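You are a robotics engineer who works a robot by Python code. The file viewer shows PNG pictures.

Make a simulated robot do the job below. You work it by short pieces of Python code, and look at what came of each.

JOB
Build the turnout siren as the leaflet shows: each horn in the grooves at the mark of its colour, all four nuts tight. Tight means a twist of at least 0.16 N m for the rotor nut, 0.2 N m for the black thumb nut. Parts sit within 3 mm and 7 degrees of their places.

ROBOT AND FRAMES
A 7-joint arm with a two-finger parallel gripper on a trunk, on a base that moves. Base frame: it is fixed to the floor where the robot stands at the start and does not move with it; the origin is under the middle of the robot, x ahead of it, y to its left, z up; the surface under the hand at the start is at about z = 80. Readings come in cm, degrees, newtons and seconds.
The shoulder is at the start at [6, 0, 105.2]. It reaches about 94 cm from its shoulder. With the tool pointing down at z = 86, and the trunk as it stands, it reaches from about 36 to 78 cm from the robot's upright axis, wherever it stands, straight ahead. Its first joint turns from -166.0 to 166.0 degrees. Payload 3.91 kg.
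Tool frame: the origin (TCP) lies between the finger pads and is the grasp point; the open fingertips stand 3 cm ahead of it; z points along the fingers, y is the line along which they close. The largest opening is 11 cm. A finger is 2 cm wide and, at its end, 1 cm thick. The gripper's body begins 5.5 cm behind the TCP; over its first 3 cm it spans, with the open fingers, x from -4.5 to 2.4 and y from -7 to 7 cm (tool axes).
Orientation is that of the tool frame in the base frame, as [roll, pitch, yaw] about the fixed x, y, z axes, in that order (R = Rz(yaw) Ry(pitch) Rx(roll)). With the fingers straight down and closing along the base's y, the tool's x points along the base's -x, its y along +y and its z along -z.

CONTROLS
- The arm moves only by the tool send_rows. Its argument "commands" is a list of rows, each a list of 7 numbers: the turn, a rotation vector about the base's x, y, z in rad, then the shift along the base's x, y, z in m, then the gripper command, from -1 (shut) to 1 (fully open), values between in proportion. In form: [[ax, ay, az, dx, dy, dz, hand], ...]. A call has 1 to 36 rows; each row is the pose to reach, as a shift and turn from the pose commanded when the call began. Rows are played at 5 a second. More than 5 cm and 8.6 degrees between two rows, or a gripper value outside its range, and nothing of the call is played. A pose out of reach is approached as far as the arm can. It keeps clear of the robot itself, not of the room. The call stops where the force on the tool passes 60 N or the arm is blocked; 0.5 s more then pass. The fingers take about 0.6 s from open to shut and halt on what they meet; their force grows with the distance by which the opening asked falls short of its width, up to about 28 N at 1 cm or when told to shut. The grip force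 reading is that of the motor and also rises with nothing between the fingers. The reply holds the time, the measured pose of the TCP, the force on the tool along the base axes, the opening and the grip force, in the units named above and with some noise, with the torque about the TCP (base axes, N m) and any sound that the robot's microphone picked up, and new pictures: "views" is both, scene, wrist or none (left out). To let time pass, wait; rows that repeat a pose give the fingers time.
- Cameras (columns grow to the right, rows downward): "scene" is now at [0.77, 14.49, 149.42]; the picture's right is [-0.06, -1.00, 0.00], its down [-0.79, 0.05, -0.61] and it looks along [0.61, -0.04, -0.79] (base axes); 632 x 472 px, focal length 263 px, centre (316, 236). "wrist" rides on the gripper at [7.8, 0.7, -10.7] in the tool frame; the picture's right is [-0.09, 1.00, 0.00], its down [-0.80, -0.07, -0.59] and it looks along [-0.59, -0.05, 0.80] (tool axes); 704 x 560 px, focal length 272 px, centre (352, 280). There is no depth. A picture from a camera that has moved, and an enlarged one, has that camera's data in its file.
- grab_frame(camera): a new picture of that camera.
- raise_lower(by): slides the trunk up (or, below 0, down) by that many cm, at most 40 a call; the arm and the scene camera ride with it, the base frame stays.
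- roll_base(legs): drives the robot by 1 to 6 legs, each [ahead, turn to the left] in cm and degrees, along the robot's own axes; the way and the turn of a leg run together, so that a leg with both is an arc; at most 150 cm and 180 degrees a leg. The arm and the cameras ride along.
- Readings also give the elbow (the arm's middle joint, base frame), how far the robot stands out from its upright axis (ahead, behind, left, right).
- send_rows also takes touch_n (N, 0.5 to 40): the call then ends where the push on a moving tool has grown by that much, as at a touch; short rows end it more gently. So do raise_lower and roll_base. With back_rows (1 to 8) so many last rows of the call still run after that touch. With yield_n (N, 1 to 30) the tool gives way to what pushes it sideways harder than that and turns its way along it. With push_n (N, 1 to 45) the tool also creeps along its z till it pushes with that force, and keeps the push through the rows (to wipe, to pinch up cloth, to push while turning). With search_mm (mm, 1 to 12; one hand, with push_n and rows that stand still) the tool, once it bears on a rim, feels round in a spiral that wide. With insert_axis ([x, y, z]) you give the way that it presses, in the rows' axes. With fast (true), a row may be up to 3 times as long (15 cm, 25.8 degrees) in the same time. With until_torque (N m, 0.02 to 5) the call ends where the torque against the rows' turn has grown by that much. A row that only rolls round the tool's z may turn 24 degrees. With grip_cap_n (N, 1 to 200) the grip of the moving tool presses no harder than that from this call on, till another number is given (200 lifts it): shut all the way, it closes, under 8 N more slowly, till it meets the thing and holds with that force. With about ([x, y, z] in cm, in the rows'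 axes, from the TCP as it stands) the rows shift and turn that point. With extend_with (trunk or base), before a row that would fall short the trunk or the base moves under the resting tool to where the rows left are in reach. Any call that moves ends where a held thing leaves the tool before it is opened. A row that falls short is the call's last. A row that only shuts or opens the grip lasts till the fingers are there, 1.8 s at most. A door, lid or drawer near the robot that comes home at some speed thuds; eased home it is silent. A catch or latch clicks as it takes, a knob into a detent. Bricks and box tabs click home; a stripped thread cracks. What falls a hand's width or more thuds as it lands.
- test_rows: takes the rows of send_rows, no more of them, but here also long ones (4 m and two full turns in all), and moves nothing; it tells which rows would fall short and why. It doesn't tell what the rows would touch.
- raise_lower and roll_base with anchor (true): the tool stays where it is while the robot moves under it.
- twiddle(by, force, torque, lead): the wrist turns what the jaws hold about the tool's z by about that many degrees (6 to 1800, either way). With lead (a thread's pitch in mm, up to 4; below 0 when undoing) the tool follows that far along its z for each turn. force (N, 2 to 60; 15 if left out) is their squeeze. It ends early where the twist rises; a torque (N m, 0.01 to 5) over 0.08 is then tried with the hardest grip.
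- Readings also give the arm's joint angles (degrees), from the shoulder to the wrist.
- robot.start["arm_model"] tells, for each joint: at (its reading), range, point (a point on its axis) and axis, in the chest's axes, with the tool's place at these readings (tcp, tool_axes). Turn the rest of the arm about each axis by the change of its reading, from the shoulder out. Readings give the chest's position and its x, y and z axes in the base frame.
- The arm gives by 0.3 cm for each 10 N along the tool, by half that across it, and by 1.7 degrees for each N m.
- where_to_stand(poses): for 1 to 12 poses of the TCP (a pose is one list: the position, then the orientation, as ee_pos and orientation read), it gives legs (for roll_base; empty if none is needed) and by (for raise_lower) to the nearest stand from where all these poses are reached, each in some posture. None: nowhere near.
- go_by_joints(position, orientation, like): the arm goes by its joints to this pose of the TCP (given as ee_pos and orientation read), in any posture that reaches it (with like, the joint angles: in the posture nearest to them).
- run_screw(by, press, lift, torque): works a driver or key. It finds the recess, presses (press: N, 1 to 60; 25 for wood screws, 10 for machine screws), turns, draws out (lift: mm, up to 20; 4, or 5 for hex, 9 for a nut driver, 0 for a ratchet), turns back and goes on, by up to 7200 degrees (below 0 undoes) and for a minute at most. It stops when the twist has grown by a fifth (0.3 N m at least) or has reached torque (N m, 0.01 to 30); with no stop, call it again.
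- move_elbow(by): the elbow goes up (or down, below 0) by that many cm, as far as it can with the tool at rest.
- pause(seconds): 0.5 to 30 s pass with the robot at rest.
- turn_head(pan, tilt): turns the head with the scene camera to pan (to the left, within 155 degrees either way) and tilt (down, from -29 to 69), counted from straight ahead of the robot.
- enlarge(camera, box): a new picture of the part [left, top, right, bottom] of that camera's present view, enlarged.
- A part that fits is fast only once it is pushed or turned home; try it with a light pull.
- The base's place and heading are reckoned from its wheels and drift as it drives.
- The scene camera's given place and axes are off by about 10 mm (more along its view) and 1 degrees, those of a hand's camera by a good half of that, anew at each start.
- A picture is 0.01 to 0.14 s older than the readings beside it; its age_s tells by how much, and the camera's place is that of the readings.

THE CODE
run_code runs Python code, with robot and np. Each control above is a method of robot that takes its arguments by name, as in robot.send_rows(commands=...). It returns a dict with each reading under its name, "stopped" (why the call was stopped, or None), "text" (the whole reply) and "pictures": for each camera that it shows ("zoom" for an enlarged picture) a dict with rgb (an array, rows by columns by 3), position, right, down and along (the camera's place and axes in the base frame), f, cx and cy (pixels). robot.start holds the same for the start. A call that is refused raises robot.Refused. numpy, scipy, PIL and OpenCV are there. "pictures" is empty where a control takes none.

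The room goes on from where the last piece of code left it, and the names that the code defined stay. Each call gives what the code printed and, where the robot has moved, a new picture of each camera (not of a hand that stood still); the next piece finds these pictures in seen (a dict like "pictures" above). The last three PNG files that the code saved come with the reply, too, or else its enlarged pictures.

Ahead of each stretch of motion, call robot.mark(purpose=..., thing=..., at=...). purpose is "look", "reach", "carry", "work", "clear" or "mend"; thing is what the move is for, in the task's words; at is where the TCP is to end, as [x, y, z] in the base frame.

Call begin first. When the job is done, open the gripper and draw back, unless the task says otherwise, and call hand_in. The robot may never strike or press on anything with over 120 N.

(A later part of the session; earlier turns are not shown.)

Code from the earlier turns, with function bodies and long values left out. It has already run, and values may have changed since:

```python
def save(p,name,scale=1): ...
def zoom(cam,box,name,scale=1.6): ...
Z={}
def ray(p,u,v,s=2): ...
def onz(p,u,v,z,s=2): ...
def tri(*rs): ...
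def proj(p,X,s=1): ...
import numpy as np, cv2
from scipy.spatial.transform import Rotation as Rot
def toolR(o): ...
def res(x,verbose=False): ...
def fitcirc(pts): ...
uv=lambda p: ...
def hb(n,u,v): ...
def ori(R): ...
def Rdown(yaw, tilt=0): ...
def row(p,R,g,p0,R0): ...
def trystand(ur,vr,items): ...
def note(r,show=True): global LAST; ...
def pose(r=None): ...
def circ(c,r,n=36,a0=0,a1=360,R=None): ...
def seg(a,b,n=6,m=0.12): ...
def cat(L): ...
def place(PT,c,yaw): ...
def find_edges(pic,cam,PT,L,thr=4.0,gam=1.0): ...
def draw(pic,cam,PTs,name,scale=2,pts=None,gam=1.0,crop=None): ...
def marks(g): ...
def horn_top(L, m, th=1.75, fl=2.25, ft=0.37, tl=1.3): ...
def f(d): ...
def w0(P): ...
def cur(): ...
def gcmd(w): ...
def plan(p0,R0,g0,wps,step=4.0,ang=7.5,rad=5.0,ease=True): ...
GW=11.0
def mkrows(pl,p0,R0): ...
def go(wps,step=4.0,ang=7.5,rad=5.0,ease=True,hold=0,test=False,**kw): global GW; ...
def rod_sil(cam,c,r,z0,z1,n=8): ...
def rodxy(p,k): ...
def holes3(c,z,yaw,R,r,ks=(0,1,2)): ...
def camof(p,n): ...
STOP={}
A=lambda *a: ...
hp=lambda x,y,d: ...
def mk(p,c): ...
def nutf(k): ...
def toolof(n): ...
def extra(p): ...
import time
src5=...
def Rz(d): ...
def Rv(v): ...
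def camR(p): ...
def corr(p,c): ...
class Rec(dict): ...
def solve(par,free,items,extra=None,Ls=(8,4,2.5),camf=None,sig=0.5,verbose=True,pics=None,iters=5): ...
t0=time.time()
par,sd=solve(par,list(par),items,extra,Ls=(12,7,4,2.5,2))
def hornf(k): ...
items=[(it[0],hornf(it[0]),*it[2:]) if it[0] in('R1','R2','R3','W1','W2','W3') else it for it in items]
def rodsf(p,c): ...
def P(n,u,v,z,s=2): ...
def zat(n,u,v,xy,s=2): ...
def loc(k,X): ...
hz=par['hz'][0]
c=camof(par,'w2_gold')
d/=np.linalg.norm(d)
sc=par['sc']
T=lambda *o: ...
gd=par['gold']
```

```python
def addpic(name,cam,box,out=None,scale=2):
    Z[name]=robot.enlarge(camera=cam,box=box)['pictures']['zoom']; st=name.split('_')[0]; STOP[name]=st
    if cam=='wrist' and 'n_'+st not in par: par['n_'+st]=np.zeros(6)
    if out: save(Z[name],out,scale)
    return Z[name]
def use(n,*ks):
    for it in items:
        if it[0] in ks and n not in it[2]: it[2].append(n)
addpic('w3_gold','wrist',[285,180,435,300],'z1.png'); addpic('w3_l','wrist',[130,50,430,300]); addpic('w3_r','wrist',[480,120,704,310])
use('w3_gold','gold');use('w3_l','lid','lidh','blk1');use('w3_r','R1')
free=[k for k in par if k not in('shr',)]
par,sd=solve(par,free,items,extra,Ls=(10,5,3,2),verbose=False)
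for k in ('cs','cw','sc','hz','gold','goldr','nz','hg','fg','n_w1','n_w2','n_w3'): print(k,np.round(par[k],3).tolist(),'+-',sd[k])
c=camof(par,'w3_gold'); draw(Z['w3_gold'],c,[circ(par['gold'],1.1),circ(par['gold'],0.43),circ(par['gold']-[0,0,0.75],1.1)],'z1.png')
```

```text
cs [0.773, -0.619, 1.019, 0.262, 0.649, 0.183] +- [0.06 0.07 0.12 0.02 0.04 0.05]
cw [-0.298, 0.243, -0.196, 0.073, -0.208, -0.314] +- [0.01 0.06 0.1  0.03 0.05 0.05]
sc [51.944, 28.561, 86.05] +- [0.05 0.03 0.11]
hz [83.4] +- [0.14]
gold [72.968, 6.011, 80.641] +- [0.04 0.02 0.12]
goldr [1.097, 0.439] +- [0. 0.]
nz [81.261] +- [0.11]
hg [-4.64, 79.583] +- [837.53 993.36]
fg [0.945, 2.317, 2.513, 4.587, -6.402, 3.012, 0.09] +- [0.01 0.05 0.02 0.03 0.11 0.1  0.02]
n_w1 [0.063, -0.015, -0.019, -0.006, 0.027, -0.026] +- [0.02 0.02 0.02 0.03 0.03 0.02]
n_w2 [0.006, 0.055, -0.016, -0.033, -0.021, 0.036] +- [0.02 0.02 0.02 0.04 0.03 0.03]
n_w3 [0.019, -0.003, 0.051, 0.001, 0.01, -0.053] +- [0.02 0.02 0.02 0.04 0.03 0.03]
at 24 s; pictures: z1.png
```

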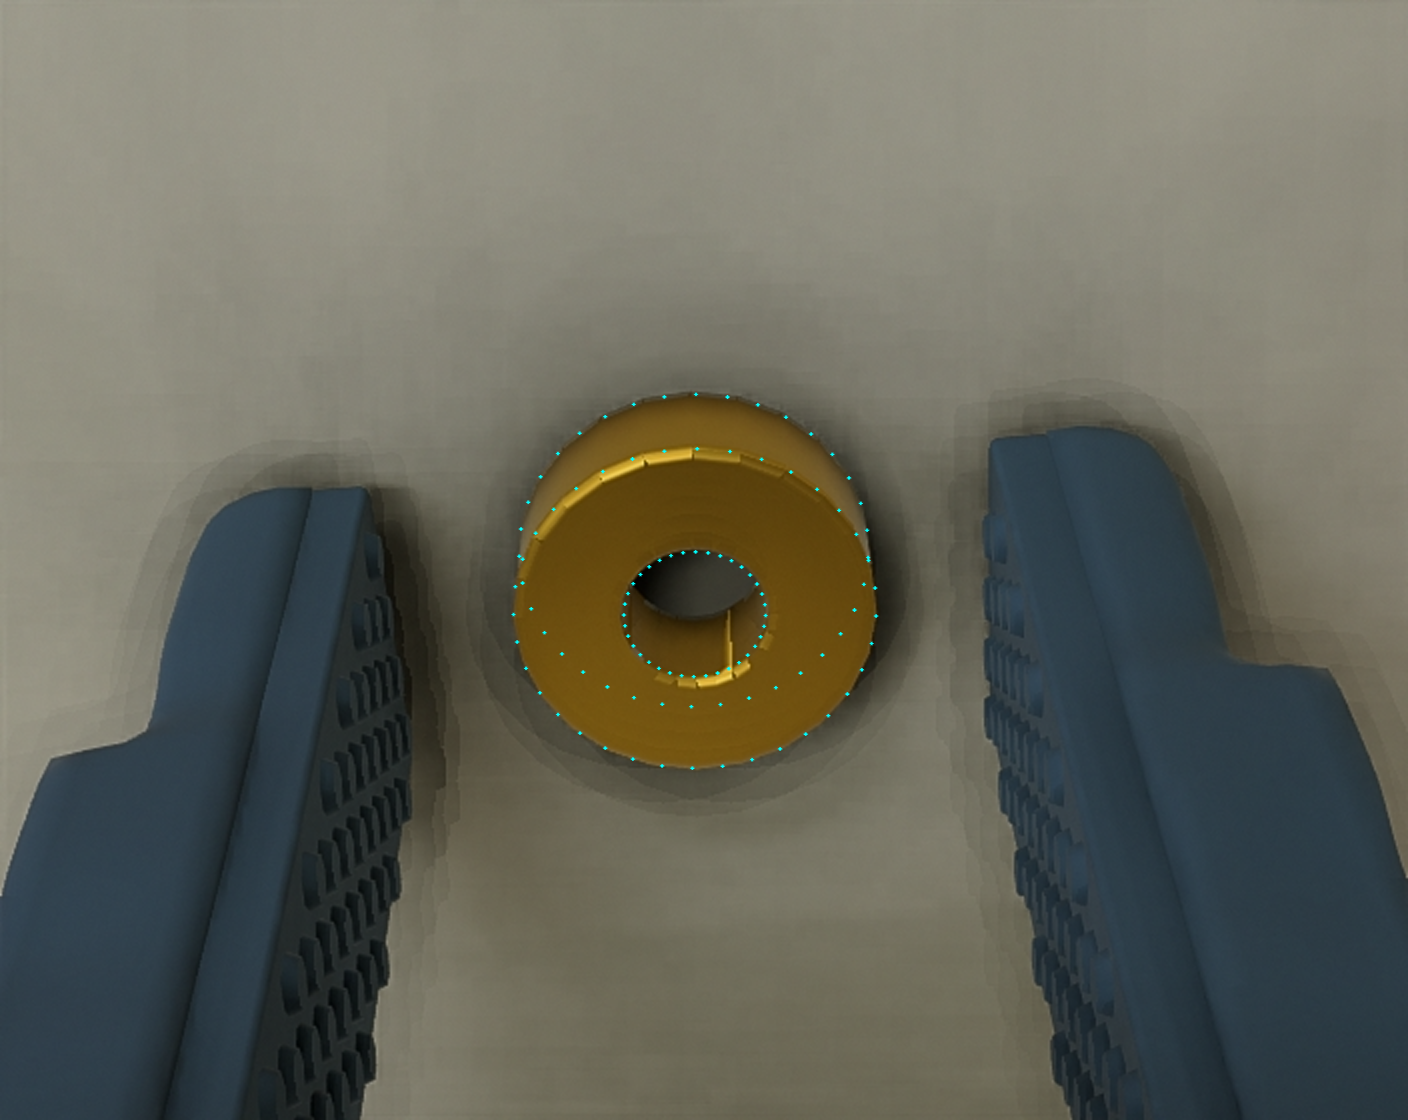

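```python
par['hg']=A(1.71,1.43)
par.update(wL=A(5.04,2.48),rL=A(7.1,2.94),R1=A(71.1,14.6,103.5),R2=A(54.2,52.6,-83.26),R3=A(37.5,47.75,-12.63),W1=A(41.87,9.1,16),W2=A(44.85,-2.1,99.9),W3=A(84.5,54.85,95.2),hz=A(83.42))
free=[k for k in par if k not in('shr','hg')]
par,sd=solve(par,free,items,extra,Ls=(6,4,3,2),verbose=False)
for k in ('cs','cw','sc','hz','gold','wL','rL','R1','R2','R3','W1','W2','W3'): print(k,np.round(par[k],3).tolist())
def grip(w,n=1,dp=(0,0,0),**kw):
    global GW
    r=robot.send_rows(commands=[[0,0,0,*[float(d)/100 for d in dp],gcmd(w)]]*n,**kw); GW=w; return note(r)
p,R=cur(); gd=par['gold']; dp=[gd[0]-p[0],gd[1]-p[1],-0.2]
rows=[[0,0,0,*[float(d)/100 for d in dp],gcmd(3.0)],[0,0,0,*[float(d)/100 for d in dp],-1]]
r=robot.send_rows(commands=rows); GW=0; note(r); print(cur()[0])
```

```text
cs [0.749, -0.602, 0.967, 0.263, 0.652, 0.17]
cw [-0.308, 0.249, -0.229, 0.078, -0.166, -0.312]
sc [51.921, 28.575, 86.051]
hz [83.432]
gold [72.981, 6.023, 80.621]
wL [5.034, 2.501]
rL [7.073, 2.955]
R1 [71.1, 14.607, 103.562]
R2 [54.197, 52.557, -83.12]
R3 [37.547, 47.736, -13.005]
W1 [41.848, 9.126, 15.864]
W2 [44.831, -2.087, 99.839]
W3 [84.503, 54.802, 95.234]
t 24.9 stopped: None pos [73.03, 6.03, 83.16] ori [-179.7, -0.1, -170.2] F [0.5, -0.5, 2.5] T [-0.02, 0.0, 0.0] open 2.08 ff 27.7
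   > joints allow a turn about the tool's z of: [230.0, -190.0]
[73.09  6.07 83.1 ]
at 25 s; pictures: scene, wrist
```

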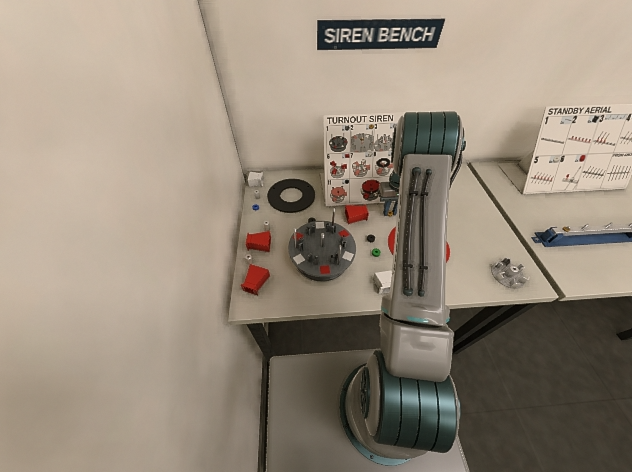

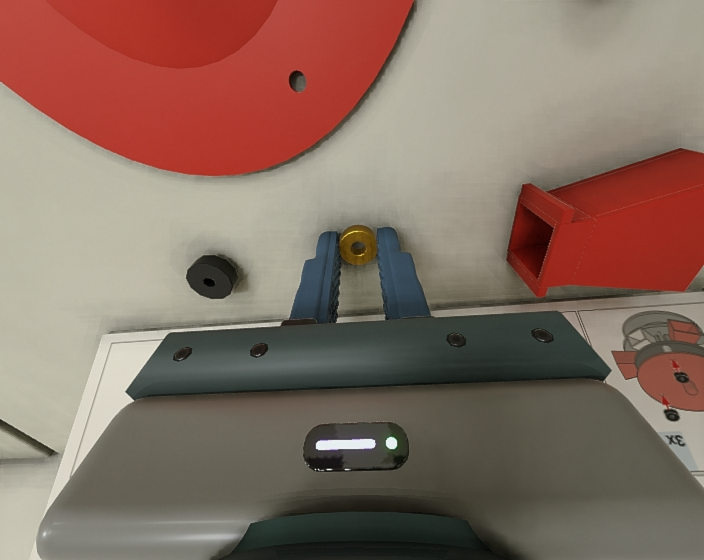

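```python
sc=par['sc']; p,R=cur()
robot.mark(purpose='carry',thing='brass washer onto the centre shaft',at=[float(sc[0]),float(sc[1]),89.3])
go([(p+[-1,0.5,17],Rdown(5),0,8),([sc[0]+1,sc[1]-1,101.5],Rdown(-18),0,3),([sc[0],sc[1],98],Rdown(-20),0)])
addpic('w4_c','wrist',[290,150,430,290],'z1.png'); addpic('w4_base','wrist',[130,0,600,330],'z2.png')
```

```text
t 28.2 stopped: None pos [51.62, 28.72, 97.89] ori [-179.9, 0.0, 160.0] F [0.2, -0.6, -0.6] T [-0.01, 0.03, -0.01] open 2.08 ff 28.0
   > joints allow a turn about the tool's z of: [190.0, -270.0]
   at [51.69 28.7  97.81] err [-0.23  0.13 -0.19] rot err [ 0.07 -0.19  0.06] j [-24.7, 17.1, -15.3, 118.5, 6.2, 45.2, 35.6] rows 14
at 28 s; pictures: scene, wrist, z1.png, z2.png
```

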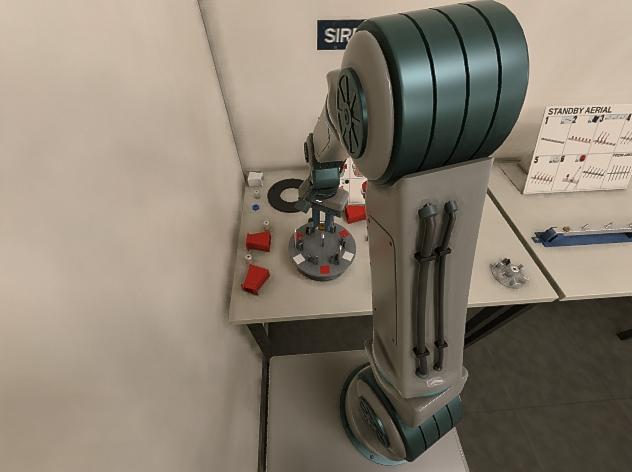

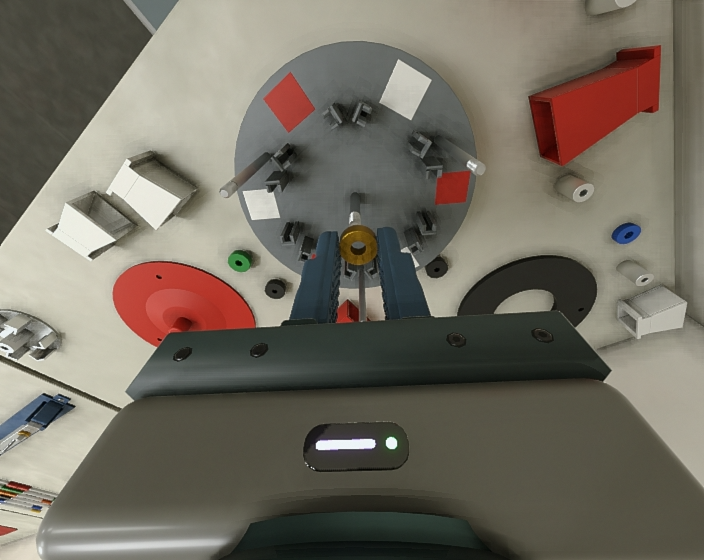

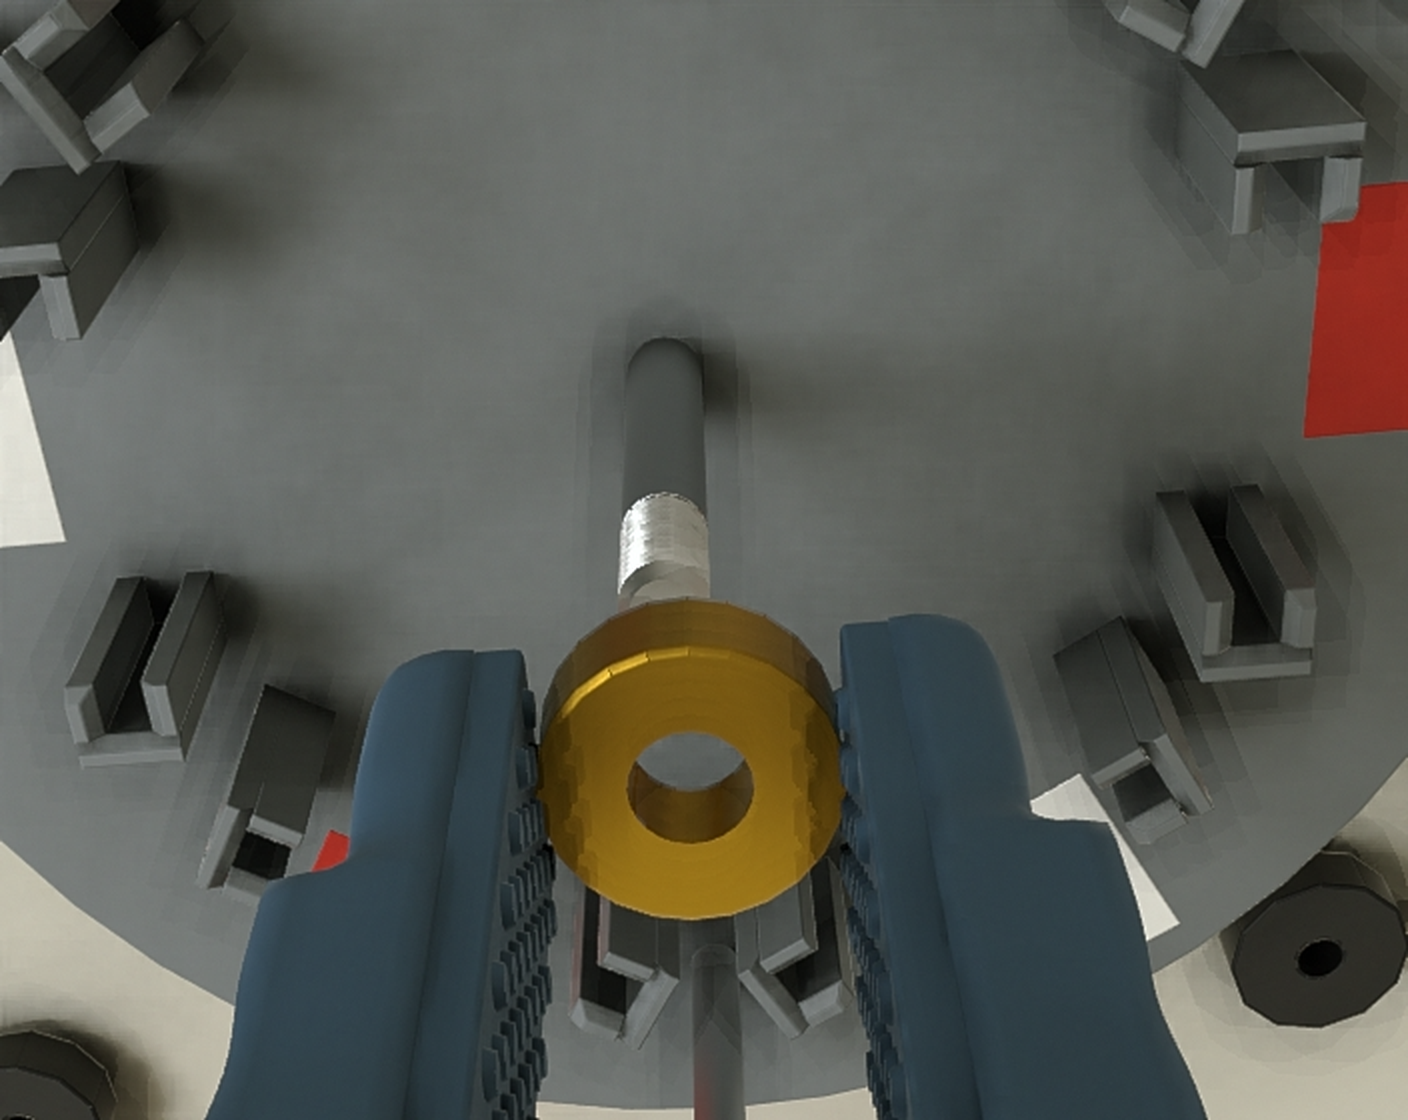

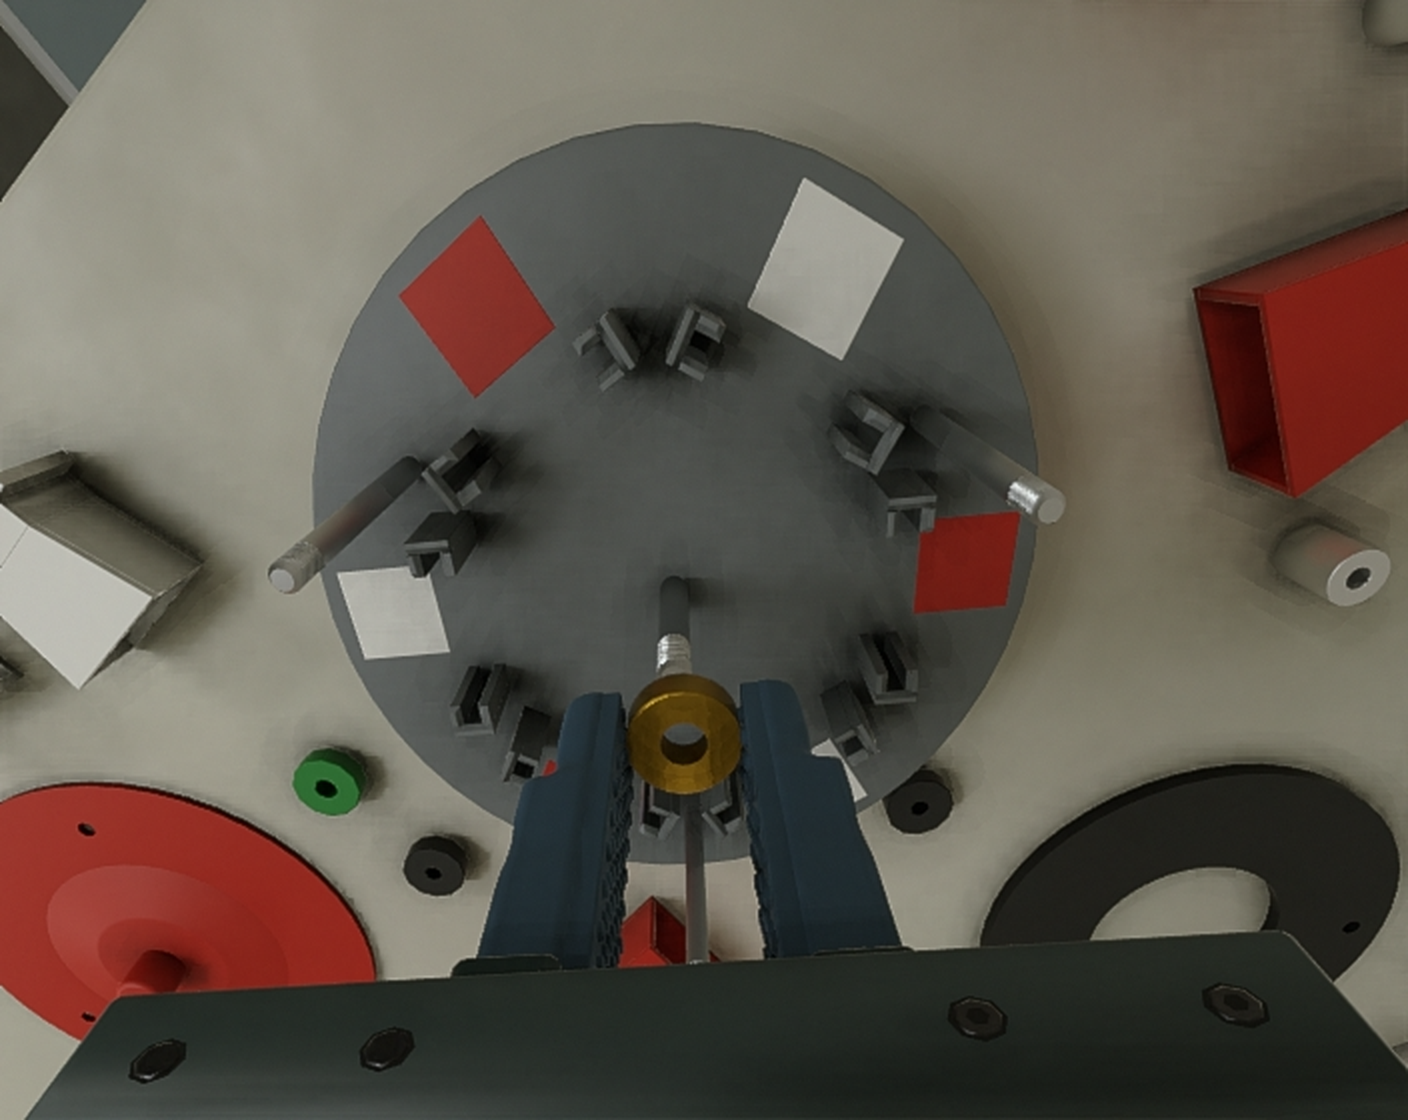

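```python
addpic('w4_m','wrist',[215,35,495,260]); addpic('w4_r','wrist',[500,30,704,345]); addpic('w4_l','wrist',[30,130,300,335]); addpic('w4_p','wrist',[255,70,440,210],'z2.png'); addpic('w4_q','wrist',[345,70,495,200],'z3.png')
addpic('s4_c','scene',[285,195,365,285])
use('w4_m','marks','rods');use('w4_r','R2','W3');use('w4_l','W1','W2','lid','lidh','green','blk2');use('w4_c','blk3');use('s4_c','marks')
free=[k for k in par if k not in('shr','hg')]
par,sd=solve(par,free,items,extra,Ls=(10,6,4,3,2),verbose=False)
for k in ('cs','cw','sc','syaw','rod','mk','hz','gold','nz','fg','n_w1','n_w2','n_w3','n_w4'): print(k,np.round(par[k],3).tolist(),'+-',sd[k])
def toolcam(n):
    """camera of picture n in the tool frame, flipped so that z is up (x: away from the camera, y as the tool's)"""
    tp,tR=toolof(n); c=corr(Z[n],par['cw']); F=np.diag([-1.,1,-1]); M=F@tR.T; c=dict(c)
    c['position']=M@(c['position']-tp)
    for k in('right','down','along'): c[k]=M@c[k]
    return c
def inhand(n,p0,fn,free=None,extra=None,Ls=(12,6,3,2),out='z1.png',**kw):
    c=toolcam(n); q,s=solve(p0,free or list(p0),[('h',fn,[n],kw)],extra,Ls=Ls,camf=lambda p,n:c)
    draw(Z[n],c,[fn(q,c)],out); 
    for k in q: print(k,np.round(q[k],3).tolist(),'+-',s.get(k))
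    return q
def wash(p,c):
    R=Rv([*p['t'],0]); return cat([circ(p['c'],p['ri'][0],24,R=R),circ(p['c'],p['ro'][0],16,-65,65,R=R),circ(p['c']-R[:,2]*p['h'][0],p['ro'][0],16,120,240,R=R)])
q=inhand('w4_c',dict(c=A(-0.1,0,-2.5),t=A(0,0),ri=A(0.44),ro=A(1.1),h=A(0.72)),wash,['c','t','ri','h'],lambda p:p['t']/1.0)
```

```text
cs [0.863, -0.574, 0.994, 0.275, 0.618, 0.128] +- [0.05 0.07 0.11 0.02 0.03 0.04]
cw [-0.294, 0.262, -0.298, 0.111, -0.236, -0.411] +- [0.01 0.06 0.1  0.03 0.04 0.04]
sc [51.85, 28.497, 86.147] +- [0.04 0.02 0.11]
syaw [10.361] +- [0.05]
rod [7.607, -29.97, 0.296] +- [0.01 0.02 0.  ]
mk [6.802, 9.403, 1.301] +- [0.01 0.01 0.  ]
hz [83.534] +- [0.11]
gold [72.909, 6.01, 80.716] +- [0.04 0.02 0.11]
nz [81.348] +- [0.11]
fg [0.953, 2.37, 2.512, 4.583, -6.49, 3.015, 0.119] +- [0.01 0.05 0.02 0.03 0.11 0.1  0.02]
n_w1 [0.058, -0.006, -0.006, -0.034, 0.046, -0.016] +- [0.02 0.02 0.02 0.02 0.02 0.02]
n_w2 [0.02, 0.053, -0.019, -0.03, -0.001, 0.041] +- [0.02 0.02 0.02 0.04 0.03 0.03]
n_w3 [0.028, -0.007, 0.055, 0.027, 0.011, -0.045] +- [0.02 0.02 0.02 0.03 0.03 0.02]
n_w4 [0.087, 0.047, -0.04, 0.016, -0.062, -0.057] +- [0.02 0.02 0.02 0.03 0.02 0.02]
h/w4_c 54/56/56 0.12
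c [-0.099, -0.003, -2.387] +- [0.03 0.   0.05]
t [0.111, -0.611] +- [0.36 0.43]
ri [0.448] +- [0.]
ro [1.1] +- None
h [0.785] +- [0.02]
at 28 s; pictures: z2.png, z3.png, z1.png
```

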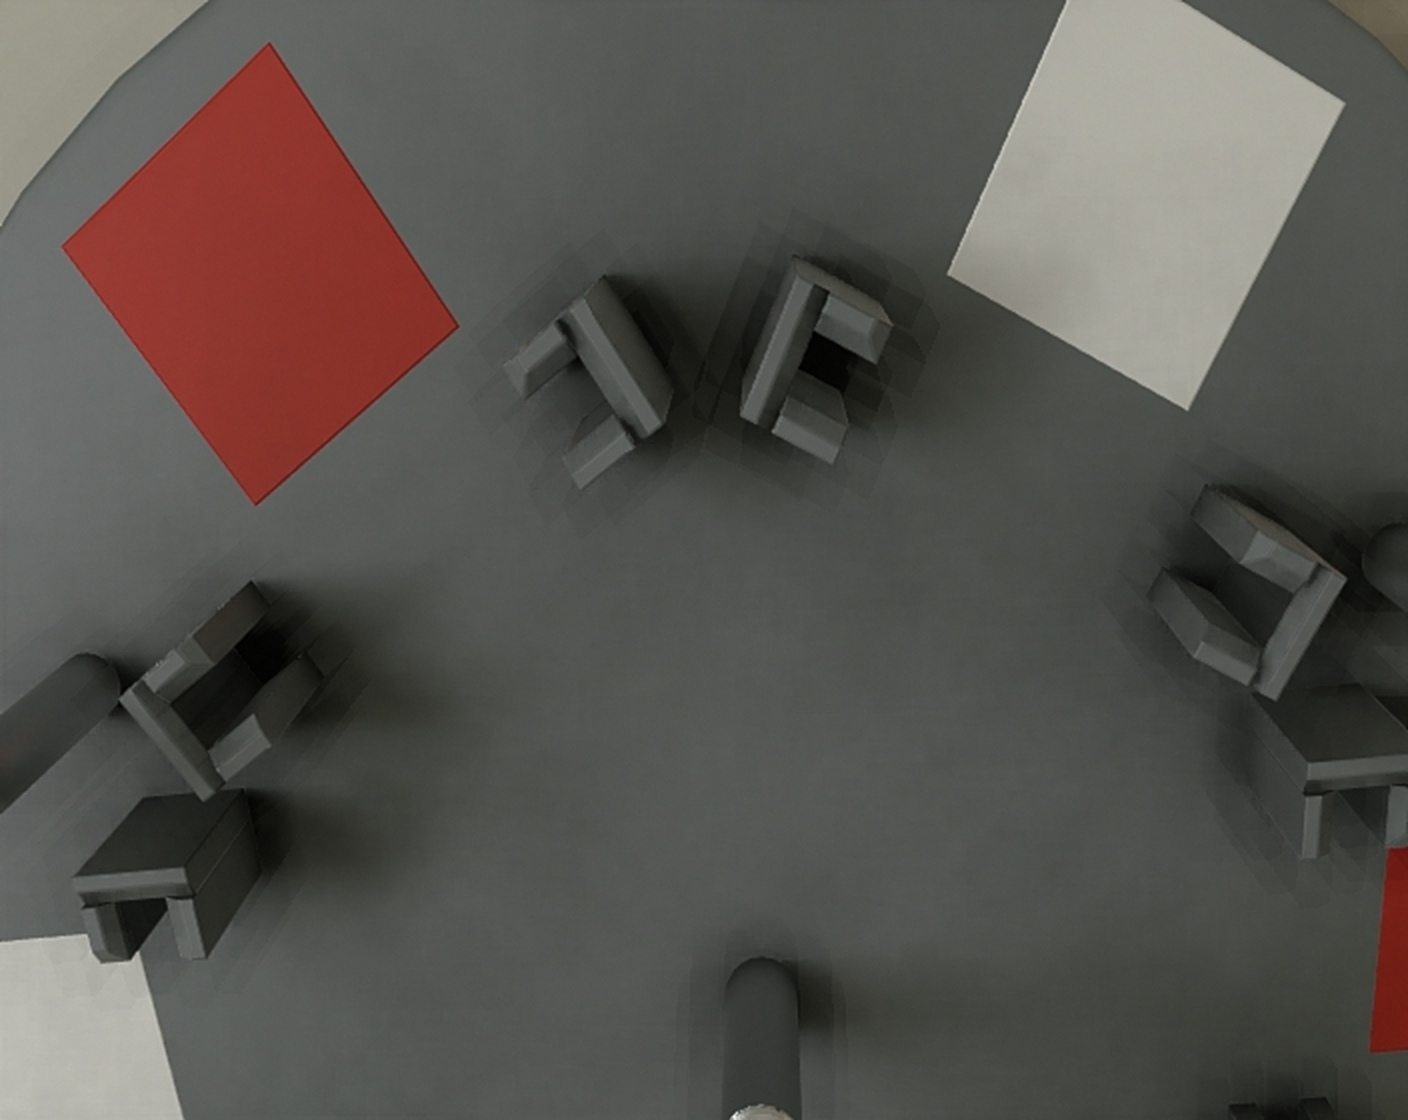

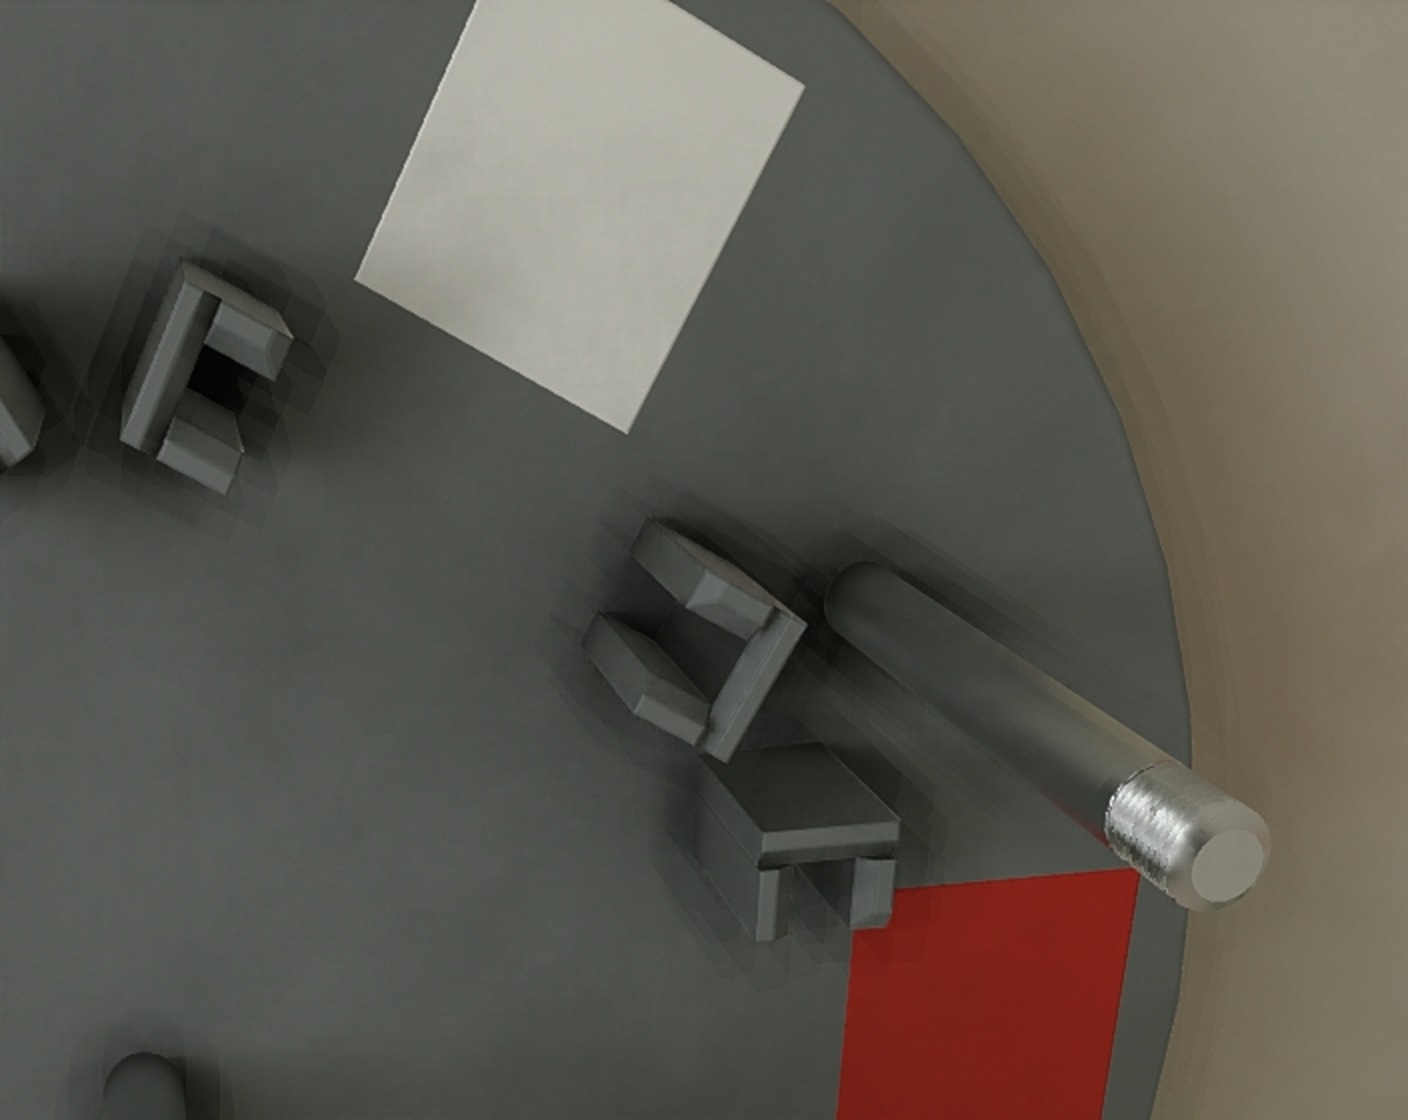

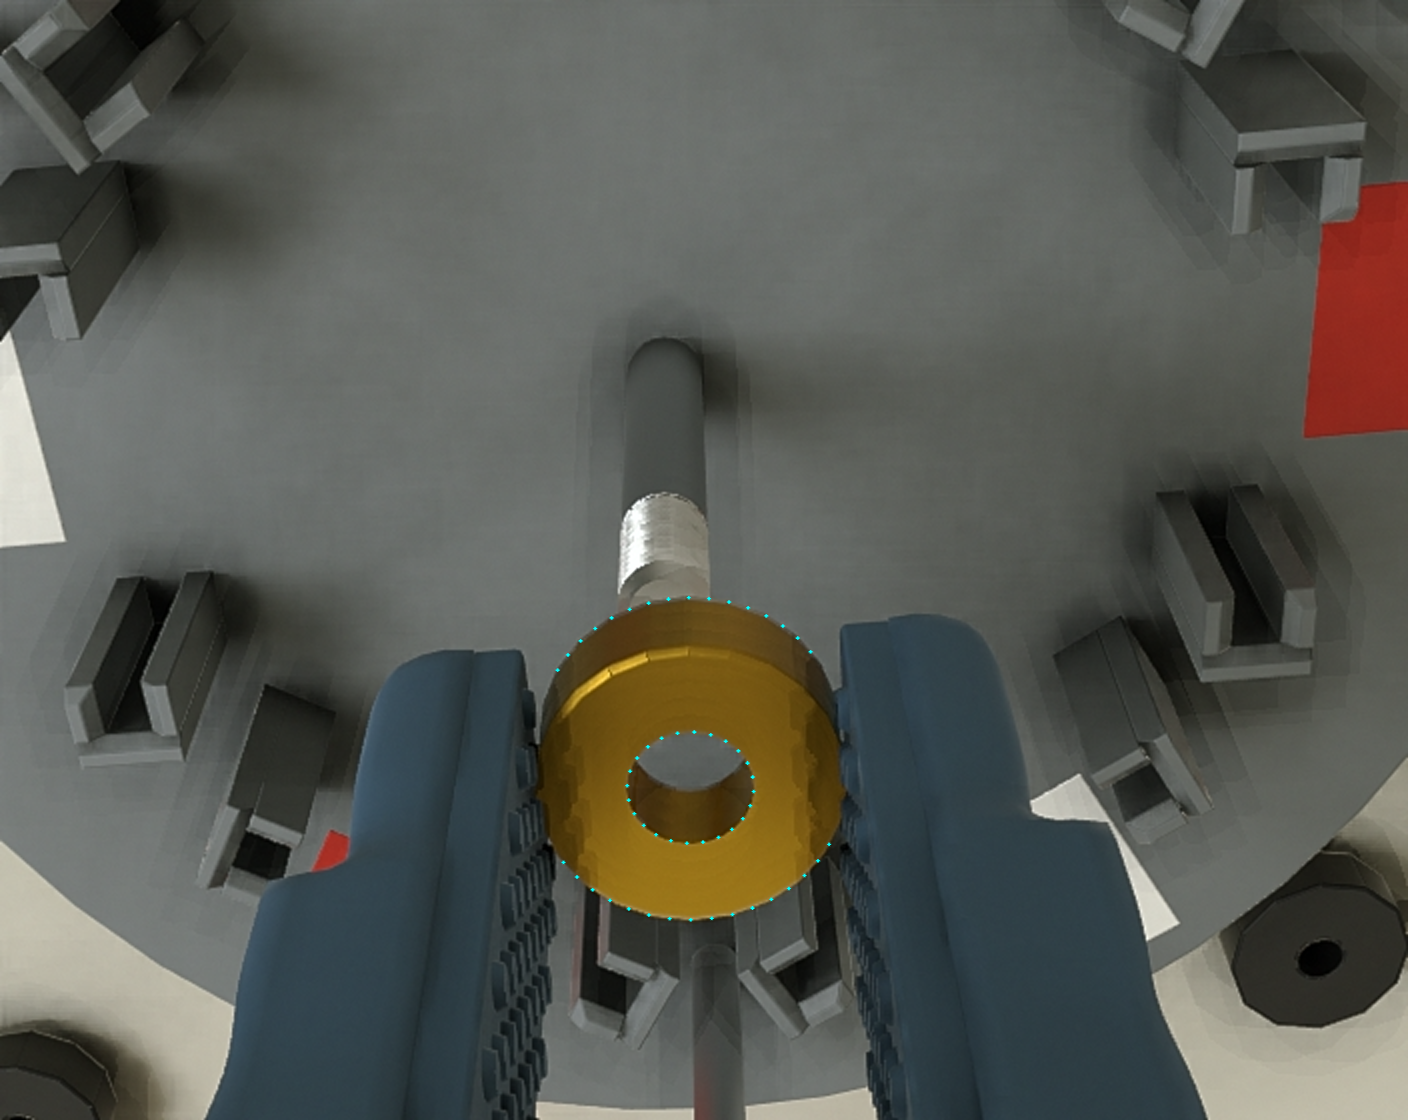

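```python
def truetool(n):
    """flipped tool frame (x away from the camera, z up) in the siren model's frame, by the fitted camera of picture n"""
    cw_=camof(par,n); ct=toolcam(n); R=camR(cw_)@camR(ct).T
    return cw_['position']-R@ct['position'],R
def relmove(dp,dR=None,g=None,**kw):
    p,R=cur(); return go([(p+np.array(dp,float),R if dR is None else dR@R,GW if g is None else g)],**kw)
def locate(n,ks=('marks','rods'),Ls=(8,4,2),w=0.1,verbose=True):
    global par
    k='n_'+STOP[n if isinstance(n,str) else n[0]]; ns=[n] if isinstance(n,str) else n
    its=[(it[0],it[1],ns,*it[3:]) for it in items if it[0] in ks]
    par,s=solve(par,[k],its,lambda p:p[k]/w,Ls=Ls,verbose=verbose); print(k,np.round(par[k],3))
held=np.array([*q['c'][:2],q['c'][2]-0.785])
tp,tR=truetool('w4_c'); X=tp+tR@held; print('washer bottom',X,'tool',tp,cur()[0])
d=par['sc']-X; ztop=par['sc'][2]+5.72
d[2]=ztop+0.5-X[2]; print(d)
relmove(d,step=2.0)
addpic('w5_c','wrist',[290,150,430,290],'z1.png');addpic('w5_m','wrist',[190,0,520,290])
locate('w5_m'); tp,tR=truetool('w5_c'); X=tp+tR@held; print('washer bottom',X,'off',X-par['sc'])
```

```text
washer bottom [51.64 28.8  94.69] tool [51.73 28.76 97.87] [51.69 28.7  97.81]
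[ 0.21 -0.3  -2.33]
t 29.6 stopped: None pos [52.01, 28.19, 95.64] ori [-179.9, 0.0, 160.1] F [0.7, 0.6, -0.2] T [0.0, 0.01, -0.02] open 2.08 ff 28.4
   > joints allow a turn about the tool's z of: [190.0, -270.0]
   at [52.03 28.39 95.52] err [ 0.14 -0.01  0.04] rot err [-0.07  0.15  0.18] j [-23.6, 19.6, -14.9, 119.6, 7.4, 41.7, 33.9] rows 4
marks/w5_m 87/88/120 0.07; rods/w5_m 30/31/48 0.10
n_w5 [-0.06 -0.08 -0.03 -0.07 -0.03  0.12]
washer bottom [51.86 28.39 92.34] off [ 0.01 -0.11  6.19]
at 30 s; pictures: scene, wrist, z1.png
```

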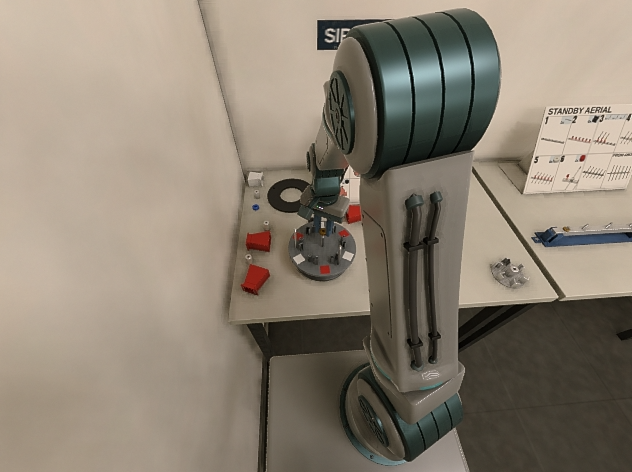

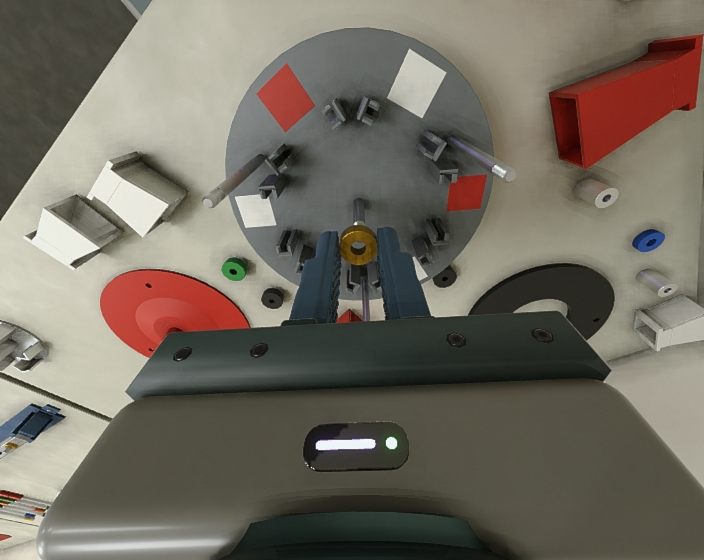

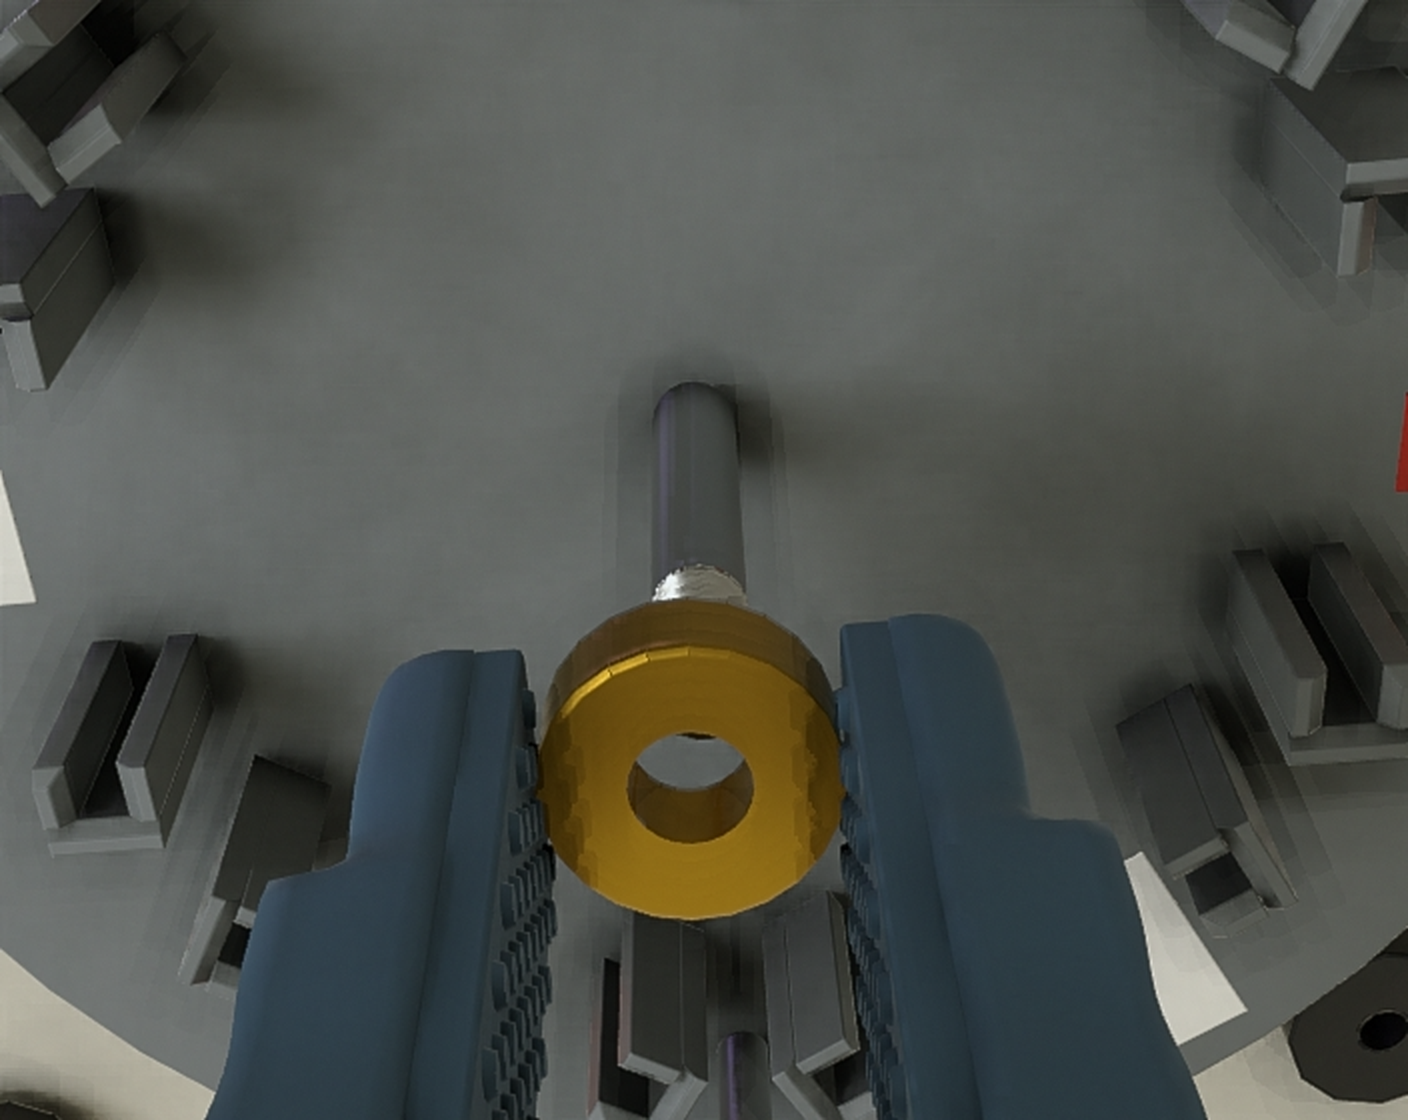

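```python
def down(dxy,depth,touch=4,first=0.2,step=0.5,dR=None,**kw):
    zs=[first]; 
    while zs[-1]<depth-1e-6: zs.append(min(depth,zs[-1]+step))
    rv=[0,0,0] if dR is None else [float(v) for v in Rot.from_matrix(dR).as_rotvec()]
    rows=[[*rv,float(dxy[0])/100,float(dxy[1])/100,-float(z)/100,gcmd(GW)] for z in zs]
    p0=cur()[0]; r=robot.send_rows(commands=rows,touch_n=touch,**kw); note(r); p=cur()[0]; print('   at',p,'moved',p-p0); return r
down([0,0.1],6.45,touch=5)
addpic('w6_c','wrist',[270,130,450,300],'z1.png')
```

```text
t 31.4 stopped: stopped in row 7: the force on the tool changed by as much as was asked; the commanded pose now lies on the row's line, as far along as the tool got pos [52.08, 28.54, 93.38] ori [-179.9, 0.0, 160.1] F [-1.2, -0.7, -1.3] T [-0.01, 0.02, -0.01] open 2.08 ff 28.4
   > joints allow a turn about the tool's z of: [190.0, -270.0]
   > stopped in row 7: the force on the tool changed by as much as was asked; the commanded pose now lies on the row's line, as far along as the tool got
   at [52.14 28.45 93.51] moved [ 0.11  0.06 -2.01]
at 31 s; pictures: scene, wrist, z1.png
```

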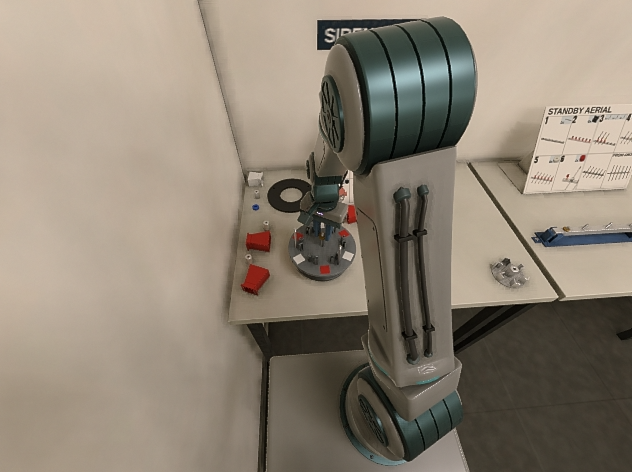

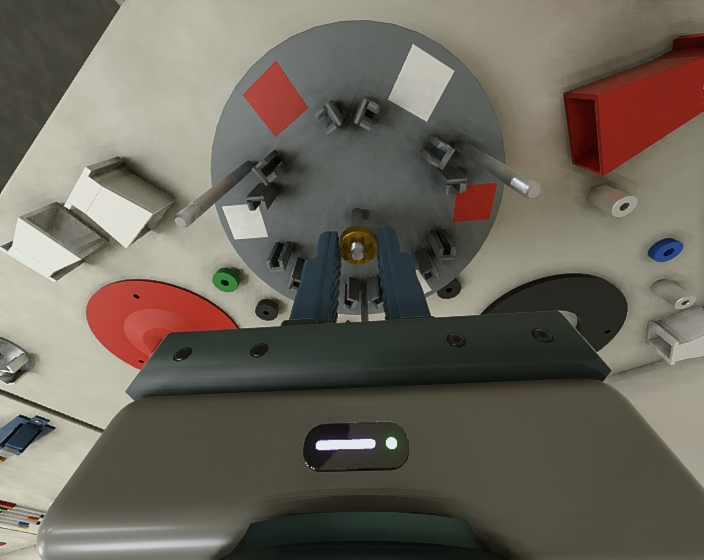

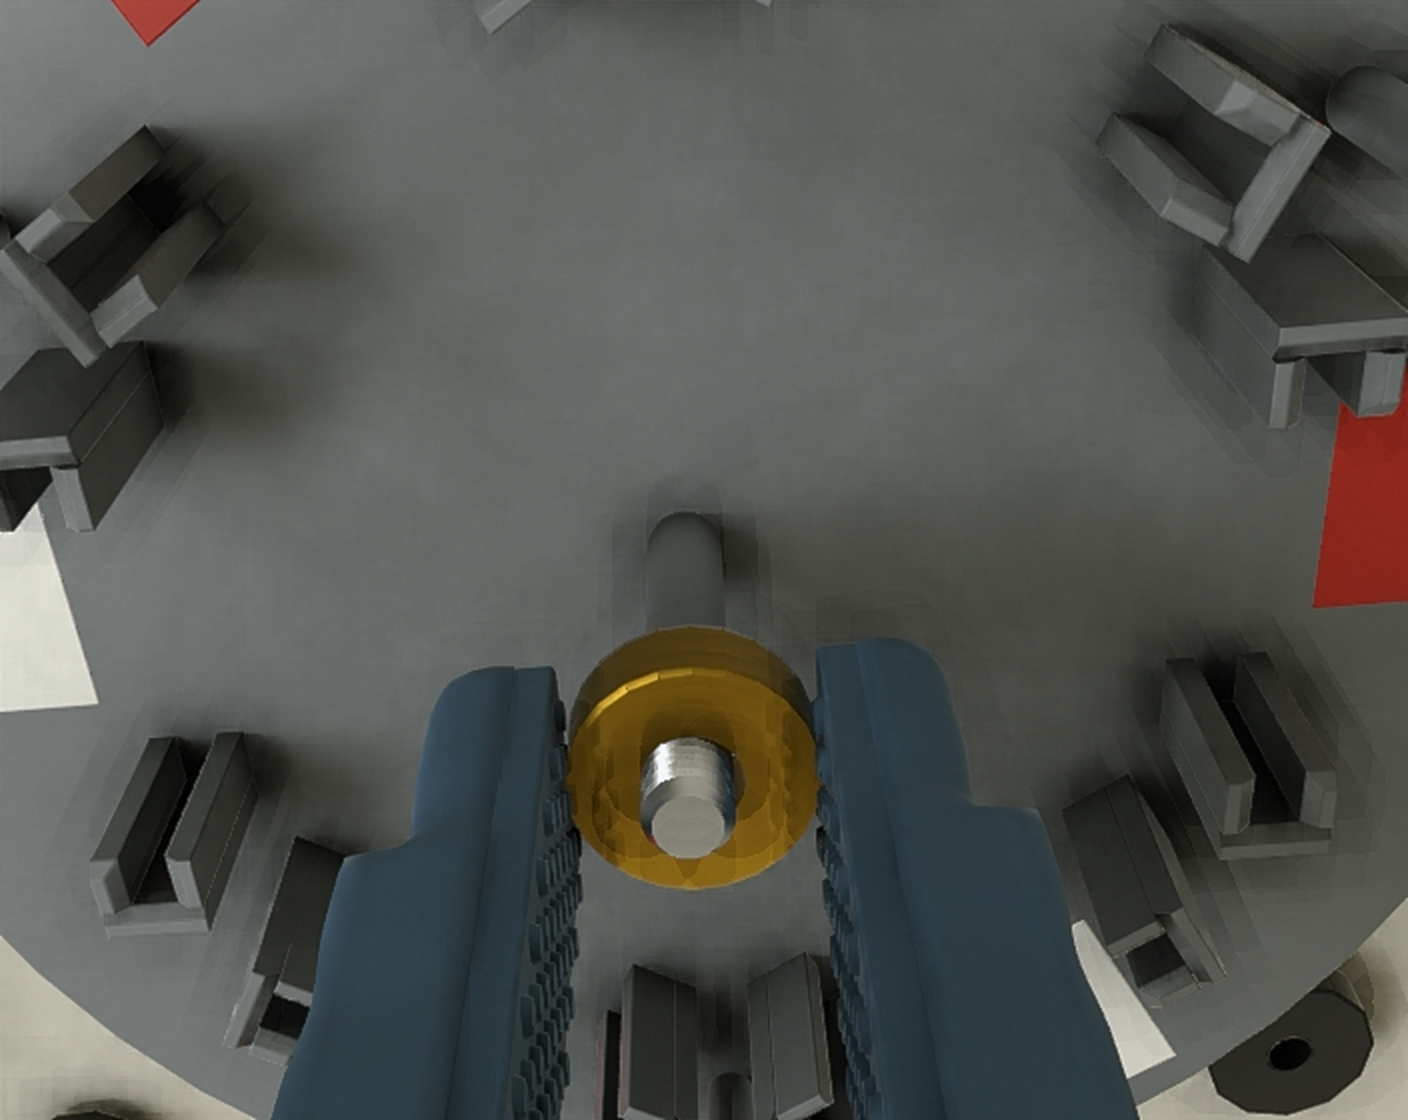

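```python
addpic('w6_m','wrist',[190,0,520,290]); locate('w6_m'); tp,tR=truetool('w6_c'); X=tp+tR@held; off=X-par['sc']; print('washer bottom',X,'off',off)
down(-off[:2]-[0.03,0],off[2]+0.25,touch=9)
addpic('w7_c','wrist',[270,130,450,300],'z1.png');addpic('w7_m','wrist',[130,0,580,320]); locate('w7_m'); tp,tR=truetool('w7_c'); X=tp+tR@held; off=X-par['sc']; print('washer bottom',X,'off',off)
```

```text
marks/w6_m 83/84/120 0.07; rods/w6_m 29/31/48 0.11
n_w6 [-0.03 -0.14  0.01 -0.   -0.01  0.06]
washer bottom [51.95 28.5  90.25] off [0.1  0.01 4.1 ]
t 33.6 stopped: None pos [52.0, 28.38, 89.34] ori [179.9, 0.2, 159.7] F [2.4, 0.0, 2.8] T [0.02, -0.12, -0.02] open 2.08 ff 27.9
   > joints allow a turn about the tool's z of: [190.0, -270.0]
   at [52.03 28.38 89.26] moved [-0.11 -0.07 -4.25]
marks/w7_m 76/81/120 0.09; rods/w7_m 29/30/48 0.14
n_w7 [ 0.01 -0.11 -0.07  0.01 -0.08  0.07]
washer bottom [51.83 28.46 86.08] off [-0.02 -0.03 -0.06]
at 34 s; pictures: scene, wrist, z1.png
```

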